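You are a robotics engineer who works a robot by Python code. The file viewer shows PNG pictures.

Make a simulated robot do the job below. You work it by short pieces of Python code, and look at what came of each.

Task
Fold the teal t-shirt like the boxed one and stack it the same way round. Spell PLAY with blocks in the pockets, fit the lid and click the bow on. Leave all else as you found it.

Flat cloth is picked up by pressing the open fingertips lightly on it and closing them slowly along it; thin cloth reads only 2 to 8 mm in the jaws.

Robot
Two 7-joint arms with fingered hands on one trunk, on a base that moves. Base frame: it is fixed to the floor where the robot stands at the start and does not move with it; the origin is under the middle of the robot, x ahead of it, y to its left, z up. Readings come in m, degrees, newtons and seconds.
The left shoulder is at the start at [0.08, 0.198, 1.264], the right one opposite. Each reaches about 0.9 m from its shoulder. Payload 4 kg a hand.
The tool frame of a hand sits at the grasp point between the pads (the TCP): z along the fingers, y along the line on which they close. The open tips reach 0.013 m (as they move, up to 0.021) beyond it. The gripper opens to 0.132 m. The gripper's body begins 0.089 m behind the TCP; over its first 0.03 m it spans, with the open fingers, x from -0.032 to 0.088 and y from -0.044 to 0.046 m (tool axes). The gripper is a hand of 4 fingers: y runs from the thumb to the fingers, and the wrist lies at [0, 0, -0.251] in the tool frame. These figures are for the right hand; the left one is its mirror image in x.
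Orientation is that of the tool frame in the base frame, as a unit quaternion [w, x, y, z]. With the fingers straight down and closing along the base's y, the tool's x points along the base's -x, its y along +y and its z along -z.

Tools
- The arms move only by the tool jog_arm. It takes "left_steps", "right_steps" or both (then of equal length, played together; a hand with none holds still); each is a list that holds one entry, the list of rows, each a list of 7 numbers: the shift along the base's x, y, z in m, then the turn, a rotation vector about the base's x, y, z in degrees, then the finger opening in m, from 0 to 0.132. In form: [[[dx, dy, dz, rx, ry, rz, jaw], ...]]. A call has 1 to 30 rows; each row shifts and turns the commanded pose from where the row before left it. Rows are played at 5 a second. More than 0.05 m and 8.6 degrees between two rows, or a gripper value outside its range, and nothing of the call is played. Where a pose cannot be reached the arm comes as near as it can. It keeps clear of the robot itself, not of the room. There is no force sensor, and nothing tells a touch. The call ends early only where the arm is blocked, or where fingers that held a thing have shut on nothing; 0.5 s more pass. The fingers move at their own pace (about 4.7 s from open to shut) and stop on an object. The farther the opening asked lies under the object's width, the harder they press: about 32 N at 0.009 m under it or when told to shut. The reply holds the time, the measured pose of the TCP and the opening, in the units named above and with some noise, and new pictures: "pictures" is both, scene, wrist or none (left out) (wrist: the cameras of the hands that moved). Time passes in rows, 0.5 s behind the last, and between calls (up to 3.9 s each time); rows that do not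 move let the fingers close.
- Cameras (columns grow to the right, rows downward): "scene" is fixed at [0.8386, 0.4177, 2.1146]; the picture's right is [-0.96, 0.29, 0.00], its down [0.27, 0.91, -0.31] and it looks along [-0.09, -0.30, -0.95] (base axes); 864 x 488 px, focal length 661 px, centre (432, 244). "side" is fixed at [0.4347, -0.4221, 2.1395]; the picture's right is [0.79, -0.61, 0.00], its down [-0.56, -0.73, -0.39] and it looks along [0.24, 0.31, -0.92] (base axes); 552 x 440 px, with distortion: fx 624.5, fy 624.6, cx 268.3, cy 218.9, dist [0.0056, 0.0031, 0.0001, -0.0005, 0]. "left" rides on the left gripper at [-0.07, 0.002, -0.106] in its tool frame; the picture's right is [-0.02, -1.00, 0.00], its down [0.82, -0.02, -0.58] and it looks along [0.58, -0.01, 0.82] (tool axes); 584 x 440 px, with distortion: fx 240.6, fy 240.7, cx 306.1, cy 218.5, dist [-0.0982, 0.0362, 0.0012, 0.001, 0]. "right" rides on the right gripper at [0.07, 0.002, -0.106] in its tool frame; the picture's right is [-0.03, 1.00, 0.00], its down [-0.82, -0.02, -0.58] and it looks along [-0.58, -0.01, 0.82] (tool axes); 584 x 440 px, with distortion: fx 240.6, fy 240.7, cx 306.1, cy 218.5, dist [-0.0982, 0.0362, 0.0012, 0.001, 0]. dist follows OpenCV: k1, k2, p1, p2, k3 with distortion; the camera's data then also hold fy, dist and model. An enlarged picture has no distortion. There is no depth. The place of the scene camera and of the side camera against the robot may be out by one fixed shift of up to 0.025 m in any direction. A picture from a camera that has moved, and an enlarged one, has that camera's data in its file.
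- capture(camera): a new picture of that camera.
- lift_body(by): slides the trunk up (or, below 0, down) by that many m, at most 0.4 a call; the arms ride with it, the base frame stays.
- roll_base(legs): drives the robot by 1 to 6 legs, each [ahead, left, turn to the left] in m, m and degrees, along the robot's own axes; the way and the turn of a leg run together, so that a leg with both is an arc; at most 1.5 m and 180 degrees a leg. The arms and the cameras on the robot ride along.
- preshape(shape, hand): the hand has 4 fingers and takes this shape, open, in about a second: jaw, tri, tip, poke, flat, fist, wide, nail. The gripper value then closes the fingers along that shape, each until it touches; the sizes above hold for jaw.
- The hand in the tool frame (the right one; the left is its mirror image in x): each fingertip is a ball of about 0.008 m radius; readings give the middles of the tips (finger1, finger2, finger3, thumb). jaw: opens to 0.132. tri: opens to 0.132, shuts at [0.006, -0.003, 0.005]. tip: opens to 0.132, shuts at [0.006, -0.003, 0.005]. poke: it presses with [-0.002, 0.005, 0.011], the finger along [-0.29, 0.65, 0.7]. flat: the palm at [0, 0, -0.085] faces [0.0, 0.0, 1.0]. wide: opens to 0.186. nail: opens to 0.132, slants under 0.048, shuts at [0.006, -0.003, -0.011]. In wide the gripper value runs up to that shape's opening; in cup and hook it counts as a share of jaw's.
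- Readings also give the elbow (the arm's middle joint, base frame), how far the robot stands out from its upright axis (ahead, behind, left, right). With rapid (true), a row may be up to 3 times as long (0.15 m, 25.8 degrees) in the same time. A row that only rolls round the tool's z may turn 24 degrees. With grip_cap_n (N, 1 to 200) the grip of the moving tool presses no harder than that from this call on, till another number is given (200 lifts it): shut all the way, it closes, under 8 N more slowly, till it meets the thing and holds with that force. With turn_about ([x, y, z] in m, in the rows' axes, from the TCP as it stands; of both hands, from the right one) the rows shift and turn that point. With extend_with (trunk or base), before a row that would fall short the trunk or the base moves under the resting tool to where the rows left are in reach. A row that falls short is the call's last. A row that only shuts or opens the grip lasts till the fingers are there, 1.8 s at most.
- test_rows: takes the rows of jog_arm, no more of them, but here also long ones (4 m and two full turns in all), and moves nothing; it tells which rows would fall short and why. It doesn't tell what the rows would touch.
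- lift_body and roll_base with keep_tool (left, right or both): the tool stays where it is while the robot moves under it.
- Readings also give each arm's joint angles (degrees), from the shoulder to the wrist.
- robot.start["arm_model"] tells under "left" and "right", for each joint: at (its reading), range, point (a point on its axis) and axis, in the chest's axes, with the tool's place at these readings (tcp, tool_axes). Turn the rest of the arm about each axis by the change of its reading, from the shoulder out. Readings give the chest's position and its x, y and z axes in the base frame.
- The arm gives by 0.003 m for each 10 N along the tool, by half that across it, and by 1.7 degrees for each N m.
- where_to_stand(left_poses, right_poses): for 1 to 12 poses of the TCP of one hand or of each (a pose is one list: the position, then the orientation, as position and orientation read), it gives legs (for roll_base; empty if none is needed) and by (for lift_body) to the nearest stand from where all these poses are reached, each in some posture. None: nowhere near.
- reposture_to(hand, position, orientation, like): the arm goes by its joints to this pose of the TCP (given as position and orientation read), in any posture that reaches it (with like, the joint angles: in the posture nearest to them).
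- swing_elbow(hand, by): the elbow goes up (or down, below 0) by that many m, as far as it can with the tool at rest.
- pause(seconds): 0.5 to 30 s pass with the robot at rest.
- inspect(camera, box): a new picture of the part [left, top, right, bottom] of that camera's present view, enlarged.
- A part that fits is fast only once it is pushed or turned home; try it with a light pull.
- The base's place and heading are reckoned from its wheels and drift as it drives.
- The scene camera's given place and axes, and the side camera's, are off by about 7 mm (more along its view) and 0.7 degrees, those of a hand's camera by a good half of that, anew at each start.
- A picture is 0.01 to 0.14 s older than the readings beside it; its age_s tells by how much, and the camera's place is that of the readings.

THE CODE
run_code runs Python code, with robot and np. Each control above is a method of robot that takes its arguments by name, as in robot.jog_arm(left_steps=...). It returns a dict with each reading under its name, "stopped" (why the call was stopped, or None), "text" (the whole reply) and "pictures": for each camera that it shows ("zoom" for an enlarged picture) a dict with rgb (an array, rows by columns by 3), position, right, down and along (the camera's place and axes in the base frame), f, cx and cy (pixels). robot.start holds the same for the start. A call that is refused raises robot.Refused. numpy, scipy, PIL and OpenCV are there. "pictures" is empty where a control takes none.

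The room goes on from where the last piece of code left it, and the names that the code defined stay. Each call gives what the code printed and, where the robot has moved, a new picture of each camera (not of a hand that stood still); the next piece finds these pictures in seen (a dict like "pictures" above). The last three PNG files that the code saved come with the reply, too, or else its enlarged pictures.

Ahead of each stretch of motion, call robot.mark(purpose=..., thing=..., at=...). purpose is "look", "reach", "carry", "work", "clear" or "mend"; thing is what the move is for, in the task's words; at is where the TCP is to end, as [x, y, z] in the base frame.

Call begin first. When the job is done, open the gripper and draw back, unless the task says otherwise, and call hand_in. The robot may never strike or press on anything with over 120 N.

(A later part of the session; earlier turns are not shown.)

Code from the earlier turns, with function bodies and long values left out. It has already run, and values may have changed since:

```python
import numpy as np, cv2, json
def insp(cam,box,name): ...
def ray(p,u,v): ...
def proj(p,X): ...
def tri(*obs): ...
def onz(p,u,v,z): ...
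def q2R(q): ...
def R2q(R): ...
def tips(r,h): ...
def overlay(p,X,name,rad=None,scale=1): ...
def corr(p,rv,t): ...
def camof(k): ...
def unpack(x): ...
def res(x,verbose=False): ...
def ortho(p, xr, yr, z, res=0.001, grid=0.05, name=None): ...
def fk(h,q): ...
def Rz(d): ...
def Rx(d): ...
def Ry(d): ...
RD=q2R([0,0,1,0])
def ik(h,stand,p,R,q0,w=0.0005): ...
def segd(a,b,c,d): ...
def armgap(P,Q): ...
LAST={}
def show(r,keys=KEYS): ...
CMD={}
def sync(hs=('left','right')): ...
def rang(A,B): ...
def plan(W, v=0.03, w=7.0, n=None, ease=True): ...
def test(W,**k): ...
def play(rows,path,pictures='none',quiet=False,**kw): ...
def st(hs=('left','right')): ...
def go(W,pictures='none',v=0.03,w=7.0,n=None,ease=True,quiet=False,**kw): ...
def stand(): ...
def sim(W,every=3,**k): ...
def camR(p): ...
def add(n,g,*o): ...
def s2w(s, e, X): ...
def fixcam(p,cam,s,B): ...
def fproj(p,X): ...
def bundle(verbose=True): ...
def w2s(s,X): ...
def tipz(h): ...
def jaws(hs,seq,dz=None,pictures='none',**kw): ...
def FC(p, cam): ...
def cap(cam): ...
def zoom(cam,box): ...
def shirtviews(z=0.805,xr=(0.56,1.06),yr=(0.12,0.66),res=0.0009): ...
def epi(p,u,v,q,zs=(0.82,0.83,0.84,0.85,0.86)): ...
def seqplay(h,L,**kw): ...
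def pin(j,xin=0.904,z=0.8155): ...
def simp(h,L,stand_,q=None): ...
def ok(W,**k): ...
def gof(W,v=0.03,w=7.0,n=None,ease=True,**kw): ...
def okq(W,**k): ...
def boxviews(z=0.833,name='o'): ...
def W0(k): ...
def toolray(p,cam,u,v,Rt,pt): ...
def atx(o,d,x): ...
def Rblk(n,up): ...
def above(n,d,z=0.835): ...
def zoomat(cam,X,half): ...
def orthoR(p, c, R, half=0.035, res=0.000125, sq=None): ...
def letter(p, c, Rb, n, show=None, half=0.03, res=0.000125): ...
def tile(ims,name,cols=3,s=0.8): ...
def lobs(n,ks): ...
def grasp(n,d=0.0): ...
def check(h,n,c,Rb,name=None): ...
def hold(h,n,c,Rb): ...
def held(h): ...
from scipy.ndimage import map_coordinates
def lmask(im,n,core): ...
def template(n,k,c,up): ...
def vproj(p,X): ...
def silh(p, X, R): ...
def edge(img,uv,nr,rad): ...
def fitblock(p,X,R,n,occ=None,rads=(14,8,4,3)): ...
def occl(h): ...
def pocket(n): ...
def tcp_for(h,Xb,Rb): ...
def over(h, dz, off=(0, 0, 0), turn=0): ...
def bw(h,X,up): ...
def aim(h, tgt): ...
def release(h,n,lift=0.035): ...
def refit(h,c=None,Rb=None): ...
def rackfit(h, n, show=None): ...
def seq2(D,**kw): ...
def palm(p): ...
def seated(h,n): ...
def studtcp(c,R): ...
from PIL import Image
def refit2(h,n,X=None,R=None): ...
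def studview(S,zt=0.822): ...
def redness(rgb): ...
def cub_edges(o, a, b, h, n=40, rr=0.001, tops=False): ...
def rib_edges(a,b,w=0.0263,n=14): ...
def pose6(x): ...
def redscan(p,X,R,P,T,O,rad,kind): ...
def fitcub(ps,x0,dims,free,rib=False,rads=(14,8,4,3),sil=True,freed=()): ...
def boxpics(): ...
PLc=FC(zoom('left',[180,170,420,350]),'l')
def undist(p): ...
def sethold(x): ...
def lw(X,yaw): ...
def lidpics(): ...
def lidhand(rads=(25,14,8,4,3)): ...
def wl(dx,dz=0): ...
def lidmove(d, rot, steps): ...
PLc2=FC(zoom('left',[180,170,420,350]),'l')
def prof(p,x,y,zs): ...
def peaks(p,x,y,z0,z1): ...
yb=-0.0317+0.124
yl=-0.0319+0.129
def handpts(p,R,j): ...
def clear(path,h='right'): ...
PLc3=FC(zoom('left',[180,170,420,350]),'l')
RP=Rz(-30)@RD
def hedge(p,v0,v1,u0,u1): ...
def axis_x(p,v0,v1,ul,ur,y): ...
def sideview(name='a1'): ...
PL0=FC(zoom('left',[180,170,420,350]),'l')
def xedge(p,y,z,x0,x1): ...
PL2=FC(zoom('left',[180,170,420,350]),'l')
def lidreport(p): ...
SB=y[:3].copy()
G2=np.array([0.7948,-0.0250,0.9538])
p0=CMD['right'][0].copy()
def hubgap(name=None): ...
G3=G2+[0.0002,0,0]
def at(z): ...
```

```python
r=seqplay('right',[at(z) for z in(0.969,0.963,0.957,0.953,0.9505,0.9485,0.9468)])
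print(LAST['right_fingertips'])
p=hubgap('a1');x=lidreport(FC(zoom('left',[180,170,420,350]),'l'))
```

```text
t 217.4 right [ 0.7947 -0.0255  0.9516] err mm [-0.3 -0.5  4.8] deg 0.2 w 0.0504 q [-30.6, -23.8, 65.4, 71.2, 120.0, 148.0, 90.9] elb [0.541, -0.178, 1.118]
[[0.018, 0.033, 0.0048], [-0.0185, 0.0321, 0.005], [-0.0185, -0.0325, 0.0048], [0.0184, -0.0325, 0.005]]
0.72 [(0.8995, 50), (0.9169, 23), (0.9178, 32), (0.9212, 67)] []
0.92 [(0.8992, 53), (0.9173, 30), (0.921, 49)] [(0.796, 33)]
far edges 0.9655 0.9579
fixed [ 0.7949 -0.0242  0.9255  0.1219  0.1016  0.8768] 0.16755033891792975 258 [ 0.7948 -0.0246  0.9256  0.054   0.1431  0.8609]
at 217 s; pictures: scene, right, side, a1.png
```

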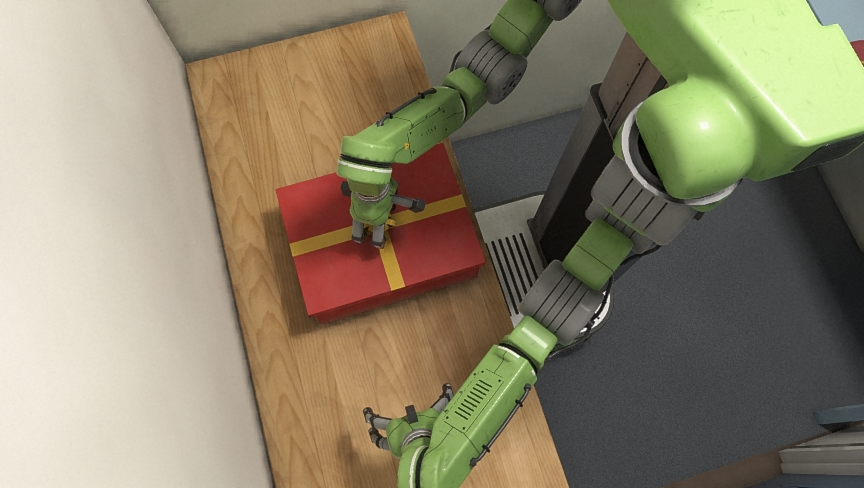

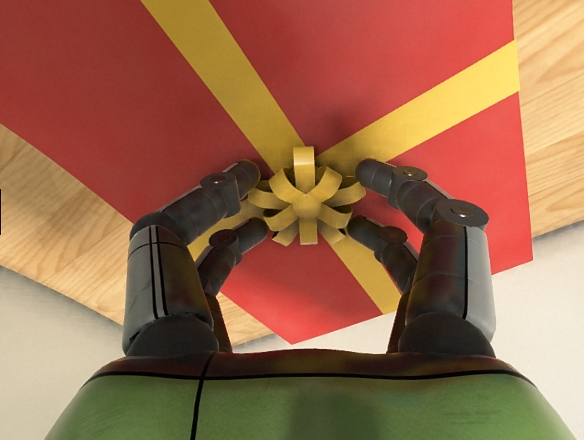

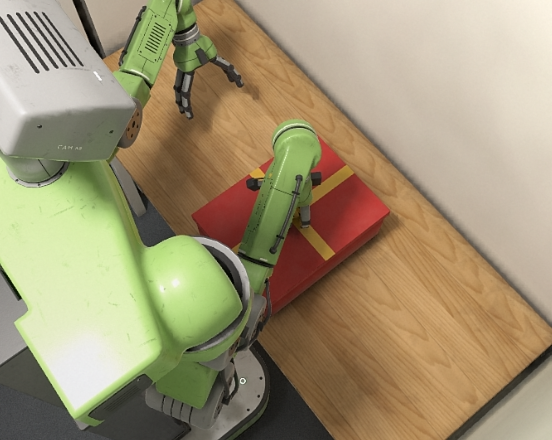

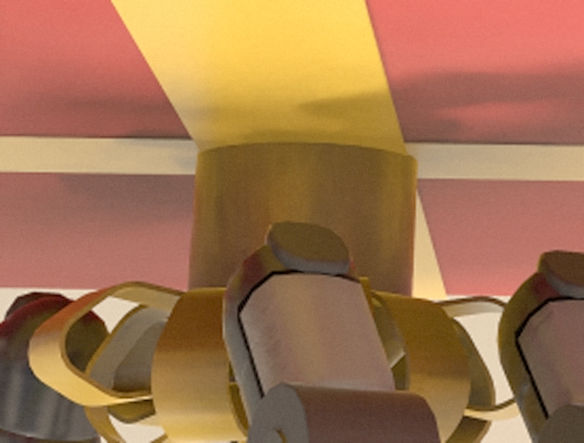

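```python
def zedge(p,x,y,z,half=0.0016,ch=0,yaw=0.2,xc=0.7893):
    zs=np.arange(z-half,z+half,0.00002);out=[]
    for xx in np.linspace(x-0.02,x+0.02,61):
        uv=vproj(p,np.c_[xx+0*zs,y+(xx-xc)*np.radians(yaw)+0*zs,zs]);out.append(map_coordinates(p['rgb'][...,ch].astype(float),[uv[:,1],uv[:,0]],order=3))
    V=np.mean(out,0);G=np.abs(V[20:]-V[:-20]);k=G.argmax();w=np.clip(G-0.6*G[k],0,None)*(np.abs(np.arange(len(G))-k)<25);return (zs[10:-10]*w).sum()/w.sum()
PL3=FC(zoom('left',[180,170,420,350]),'l')
for nm,p,dy,yw in(('press1',PLc2,0,0.34),('relaxed',PLc3,-0.0005,0.44),('press2',PL0,-0.0003,0.44),('relaxed2',PL2,0.0061,0.86),('press3',PL3,0.0065,0.87)):
    s=nm
    for x in(0.76,0.85,0.92):
        b=zedge(p,x,yl+dy,0.9012,yaw=yw);t=zedge(p,x,yl+dy,0.9226,half=0.0014,yaw=yw)
        f=zedge(p,x,yb+(0.005 if dy>0.003 else 0),0.7996,ch=1,yaw=0.2 if dy<0.003 else 0.8)
        s+='  | %.2f %.2f foot %.2f'%(b*1000,t*1000,f*1000)
    print(s)
print('rim',[ (round(zedge(PLc,x,yb,0.9186,half=0.0006)*1000,2),round(zedge(PLc,x,yb,0.9198,half=0.0006)*1000,2),round(zedge(PLc,x,yb,0.7996,ch=1)*1000,2)) for x in(0.76,0.85,0.92)])
for p in(PLc,PLc2,PLc3,PL0,PL2,PL3): print(p['position'],p['along'])
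```

```text
press1  | 900.69 921.97 foot 799.55  | 900.79 922.09 foot 799.68  | 900.89 922.23 foot 799.79
relaxed  | 901.40 922.64 foot 799.64  | 901.52 922.83 foot 799.80  | 901.69 923.00 foot 799.95
press2  | 901.16 922.39 foot 799.42  | 901.27 922.59 foot 799.57  | 901.44 922.75 foot 799.62
relaxed2  | 901.30 922.56 foot 799.70  | 901.43 922.71 foot 799.74  | 901.54 922.87 foot 799.89
press3  | 901.32 922.54 foot 799.72  | 901.41 922.73 foot 799.74  | 901.57 922.85 foot 799.85
rim [(np.float64(918.45), np.float64(919.65), np.float64(799.57)), (np.float64(918.75), np.float64(919.73), np.float64(799.77)), (np.float64(918.81), np.float64(919.98), np.float64(799.84))]
[0.8254 0.4256 0.9962] [ 0.0146 -0.8727 -0.488 ]
[0.8248 0.4264 0.996 ] [ 0.0151 -0.8731 -0.4872]
[0.8253 0.4263 0.9959] [ 0.0145 -0.8732 -0.4871]
[0.8249 0.4257 0.9961] [ 0.0152 -0.8728 -0.4879]
[0.8255 0.4262 0.9957] [ 0.0147 -0.8731 -0.4874]
[0.8248 0.4256 0.9963] [ 0.015  -0.8728 -0.4879]
at 217 s; pictures: 669_zoom.png
```

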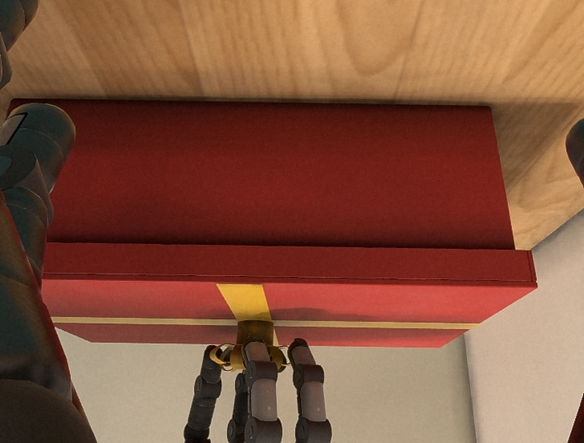

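```python
robot.mark(purpose='work',thing='bow',at=[round(G3[0],3),round(G3[1],3),0.955])
r=seqplay('right',[at(z) for z in(0.9505,0.953,0.9548)])
print(LAST['right_fingertips'])
p=hubgap('a1');PL4=FC(zoom('left',[180,170,420,350]),'l');x=lidreport(PL4)
```

```text
t 218.3 right [ 0.7944 -0.0256  0.9548] err mm [-0.6 -0.6  0. ] deg 0.2 w 0.05 q [-30.7, -24.4, 66.6, 71.0, 119.1, 149.0, 90.1] elb [0.54, -0.178, 1.12]
[[0.018, 0.033, 0.0048], [-0.0185, 0.0321, 0.005], [-0.0185, -0.0325, 0.0048], [0.0184, -0.0325, 0.005]]
0.72 [(0.9021, 57), (0.9195, 35), (0.9204, 43), (0.9238, 70)] [(0.797, 21)]
0.92 [(0.9029, 61), (0.9213, 26), (0.9249, 57)] [(0.796, 35)]
far edges 0.96545 0.95795
fixed [ 0.7949 -0.0242  0.9273  0.5659 -0.1993  0.8984] 0.18927468268034706 257 [ 0.7948 -0.0246  0.9256  0.054   0.1431  0.8609]
at 218 s; pictures: scene, right, side, a1.png
```

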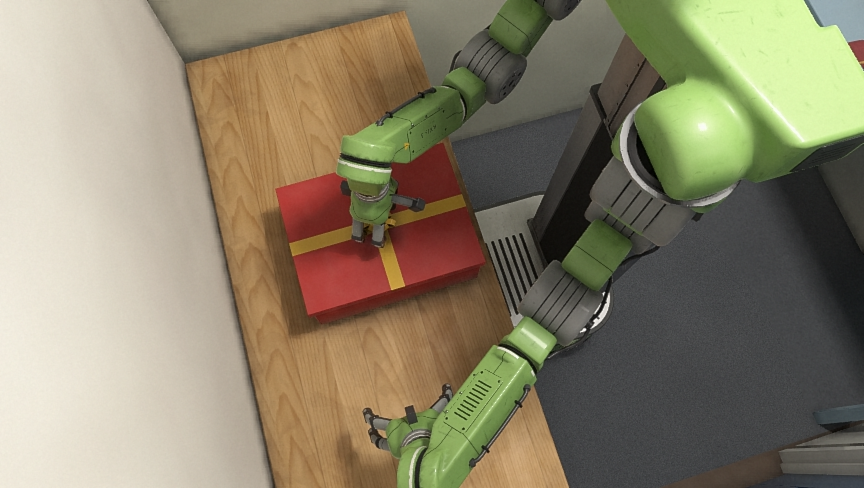

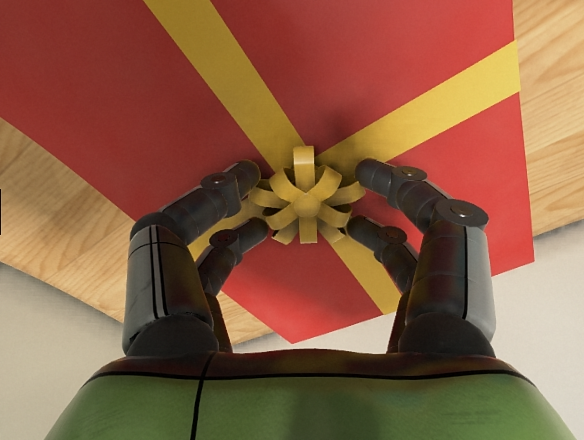

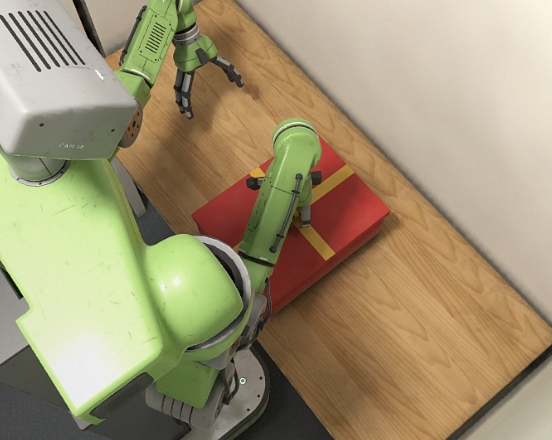

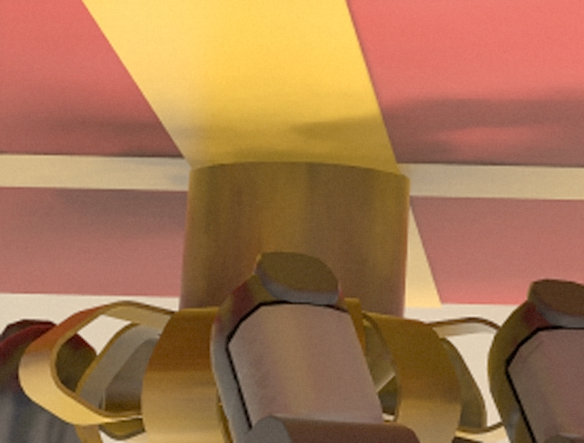

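```python
r=seqplay('right',[at(0.952),at(0.9503)])
robot.mark(purpose='clear',thing='bow',at=[0.84,-0.30,0.99])
r=seqplay('right',[([G3[0],G3[1],0.9522],None,0.0),(None,None,0.074)])
print(LAST['right_fingertips'])
p=hubgap('a1');PL5=FC(zoom('left',[180,170,420,350]),'l');x=lidreport(PL5)
WE={'right':[([G3[0],G3[1],0.975],RP,0.078),([0.808,-0.05,0.988],Rz(-32)@RD,0.08),([0.84,-0.16,0.99],Rz(-42)@RD,0.085),([0.84,-0.31,0.99],Rz(-60)@RD,0.09)]}
print(okq(WE));sim(WE);rows,path=plan(WE)
for p_,R_,j in zip(*path['right']):
    P,rr=handpts(p_,R_,j);d=P-[0.7935,-0.0254,0.9243];h=np.hypot(d[:,0],d[:,1])-0.034;v=d[:,2]-0.035
    print(round(float((np.hypot(np.maximum(h,0),np.maximum(v,0))-rr).min()*1000)),end=' ')
```

```text
t 219.1 right [ 0.7946 -0.0255  0.9524] err mm [-0.4 -0.5  2.1] deg 0.2 w 0.0504 q [-30.6, -24.0, 65.8, 71.1, 119.5, 148.6, 90.5] elb [0.54, -0.178, 1.119]
t 220.5 right [ 0.7949 -0.0253  0.9523] err mm [-0.1 -0.3  0.1] deg 0.2 w 0.0738 q [-30.6, -24.1, 65.8, 71.3, 119.6, 148.5, 90.5] elb [0.54, -0.178, 1.119]
[[0.0183, 0.0452, 0.0047], [-0.0183, 0.0456, 0.0058], [-0.0181, -0.0451, 0.0045], [0.0179, -0.0451, 0.0043]]
0.72 [(0.8996, 48), (0.9169, 24), (0.9177, 26), (0.9212, 64)] []
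0.92 [(0.8992, 54), (0.9175, 36), (0.9211, 51)] [(0.7928, 21), (0.796, 31)]
far edges 0.96555 0.95805
fixed [ 0.795  -0.0241  0.9256  0.1372  0.0887  0.892 ] 0.18202439791284133 255 [ 0.7948 -0.0246  0.9256  0.054   0.1431  0.8609]
(13, 'OK')
0 r [-30. -24.  66.  71. 120. 148.  90.] e0.000/0.0 elb[ 0.54 -0.18  1.12] gap 0.238
3 r [-25. -28.  77.  66. 115. 154.  83.] e0.000/0.0 elb[ 0.55 -0.18  1.14] gap 0.250
6 r [-11. -29.  79.  65. 115. 153.  77.] e0.000/0.0 elb[ 0.55 -0.2   1.15] gap 0.263
9 r [  2. -31.  80.  65. 116. 153.  74.] e0.000/0.0 elb[ 0.55 -0.21  1.15] gap 0.260
12 r [ 14. -28.  80.  63. 117. 152.  72.] e0.000/0.0 elb[ 0.56 -0.23  1.15] gap 0.245
13 r [ 16. -27.  79.  62. 117. 152.  72.] e0.000/0.0 elb[ 0.56 -0.23  1.15] gap 0.243
5 5 13 15 17 30 51 74 98 124 150 178 201 212
at 221 s; pictures: scene, right, side, a1.png
```

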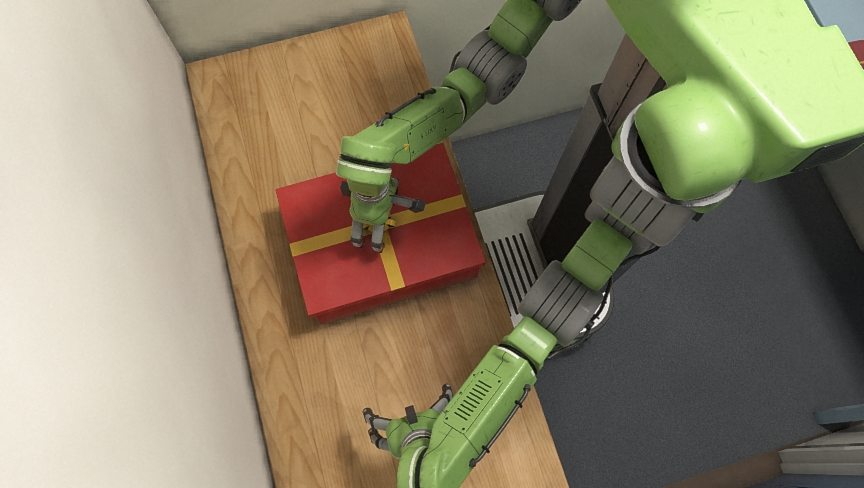

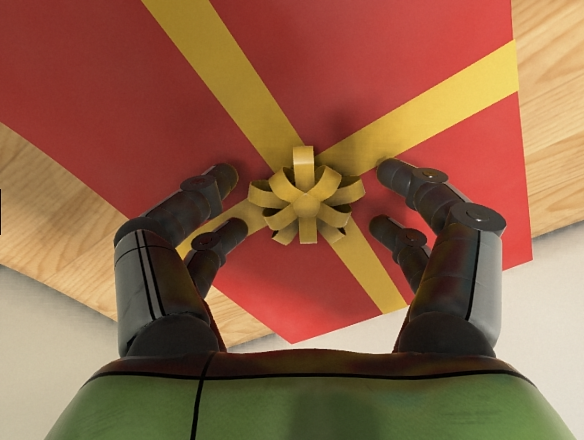

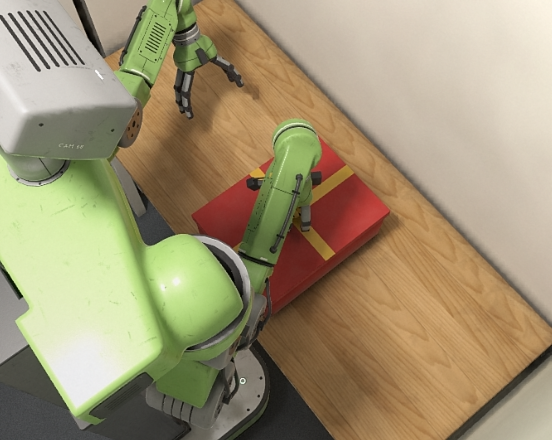

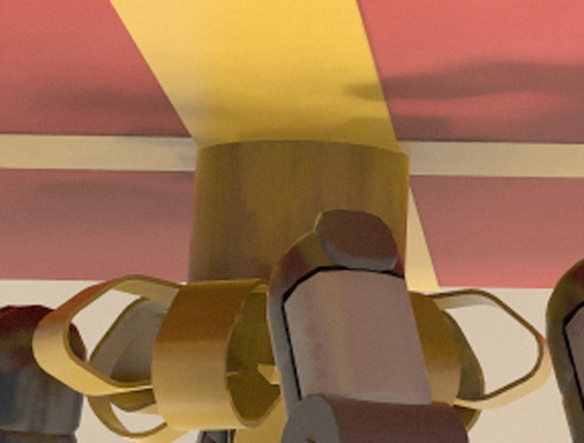

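```python
r=gof(WE)
p=hubgap('a1');PL6=FC(zoom('left',[180,170,420,350]),'l');x=lidreport(PL6)
insp('scene',[240,110,530,340],'a2');insp('side',[170,115,420,335],'a3')
```

```text
t 224.1 right [ 0.84   -0.3112  0.99  ] err mm [ 0.  -1.2  0. ] deg 0.3 w 0.0878 q [15.7, -25.8, 76.8, 64.6, 114.3, 155.1, 68.6] elb [0.557, -0.235, 1.143]
0.72 [(0.8995, 46), (0.9169, 23), (0.9178, 24), (0.9212, 65)] []
0.92 [(0.8992, 54), (0.9175, 32), (0.921, 49)] [(0.796, 33)]
far edges 0.96555 0.958
fixed [ 0.795  -0.024   0.9256 -0.0144  0.1691  0.8947] 0.1947771079042921 387 [ 0.7948 -0.0246  0.9256  0.054   0.1431  0.8609]
at 224 s; pictures: scene, right, side, a1.png, a2.png, a3.png
```

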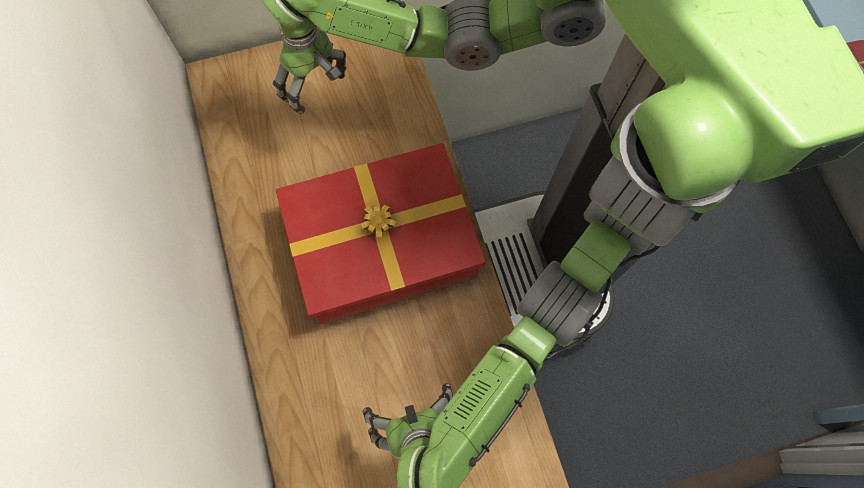

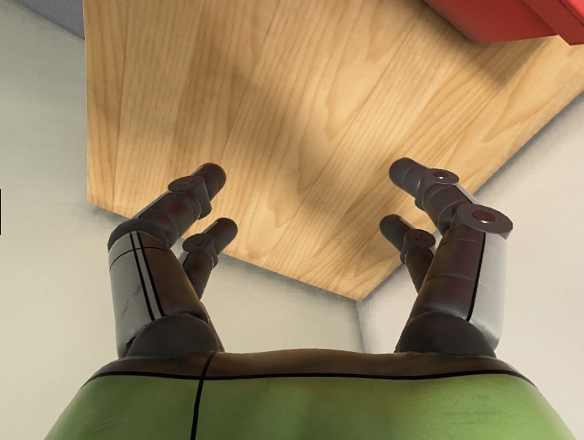

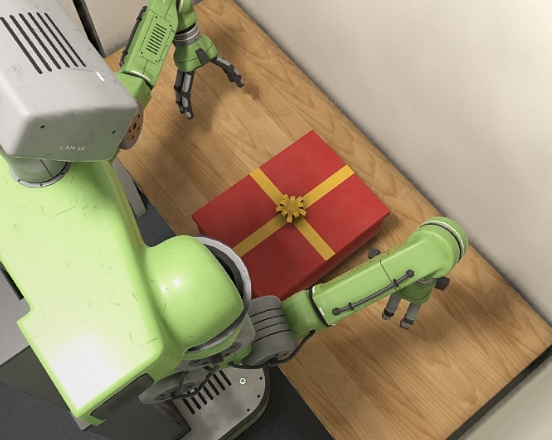

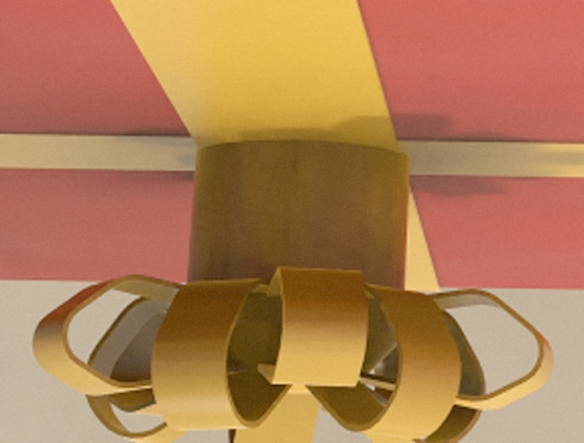

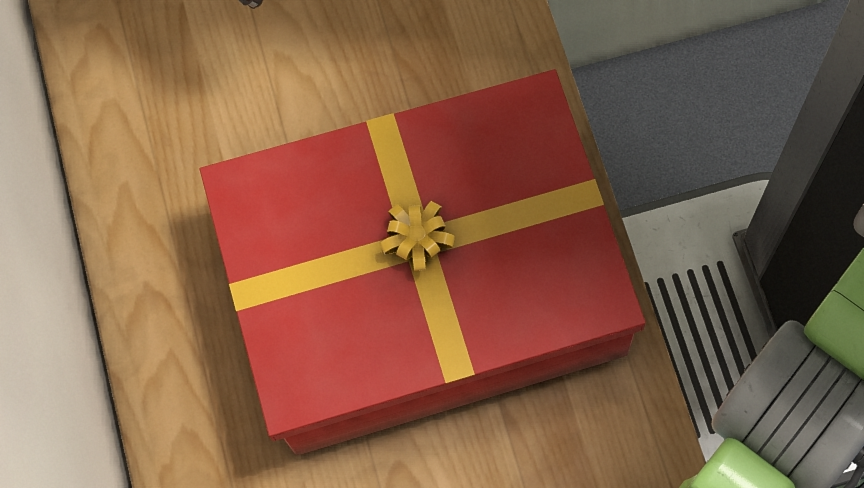

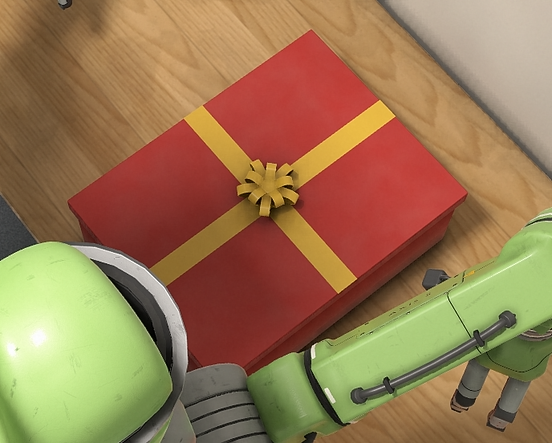

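Request:
hand_in()

```text
Handed in.
```

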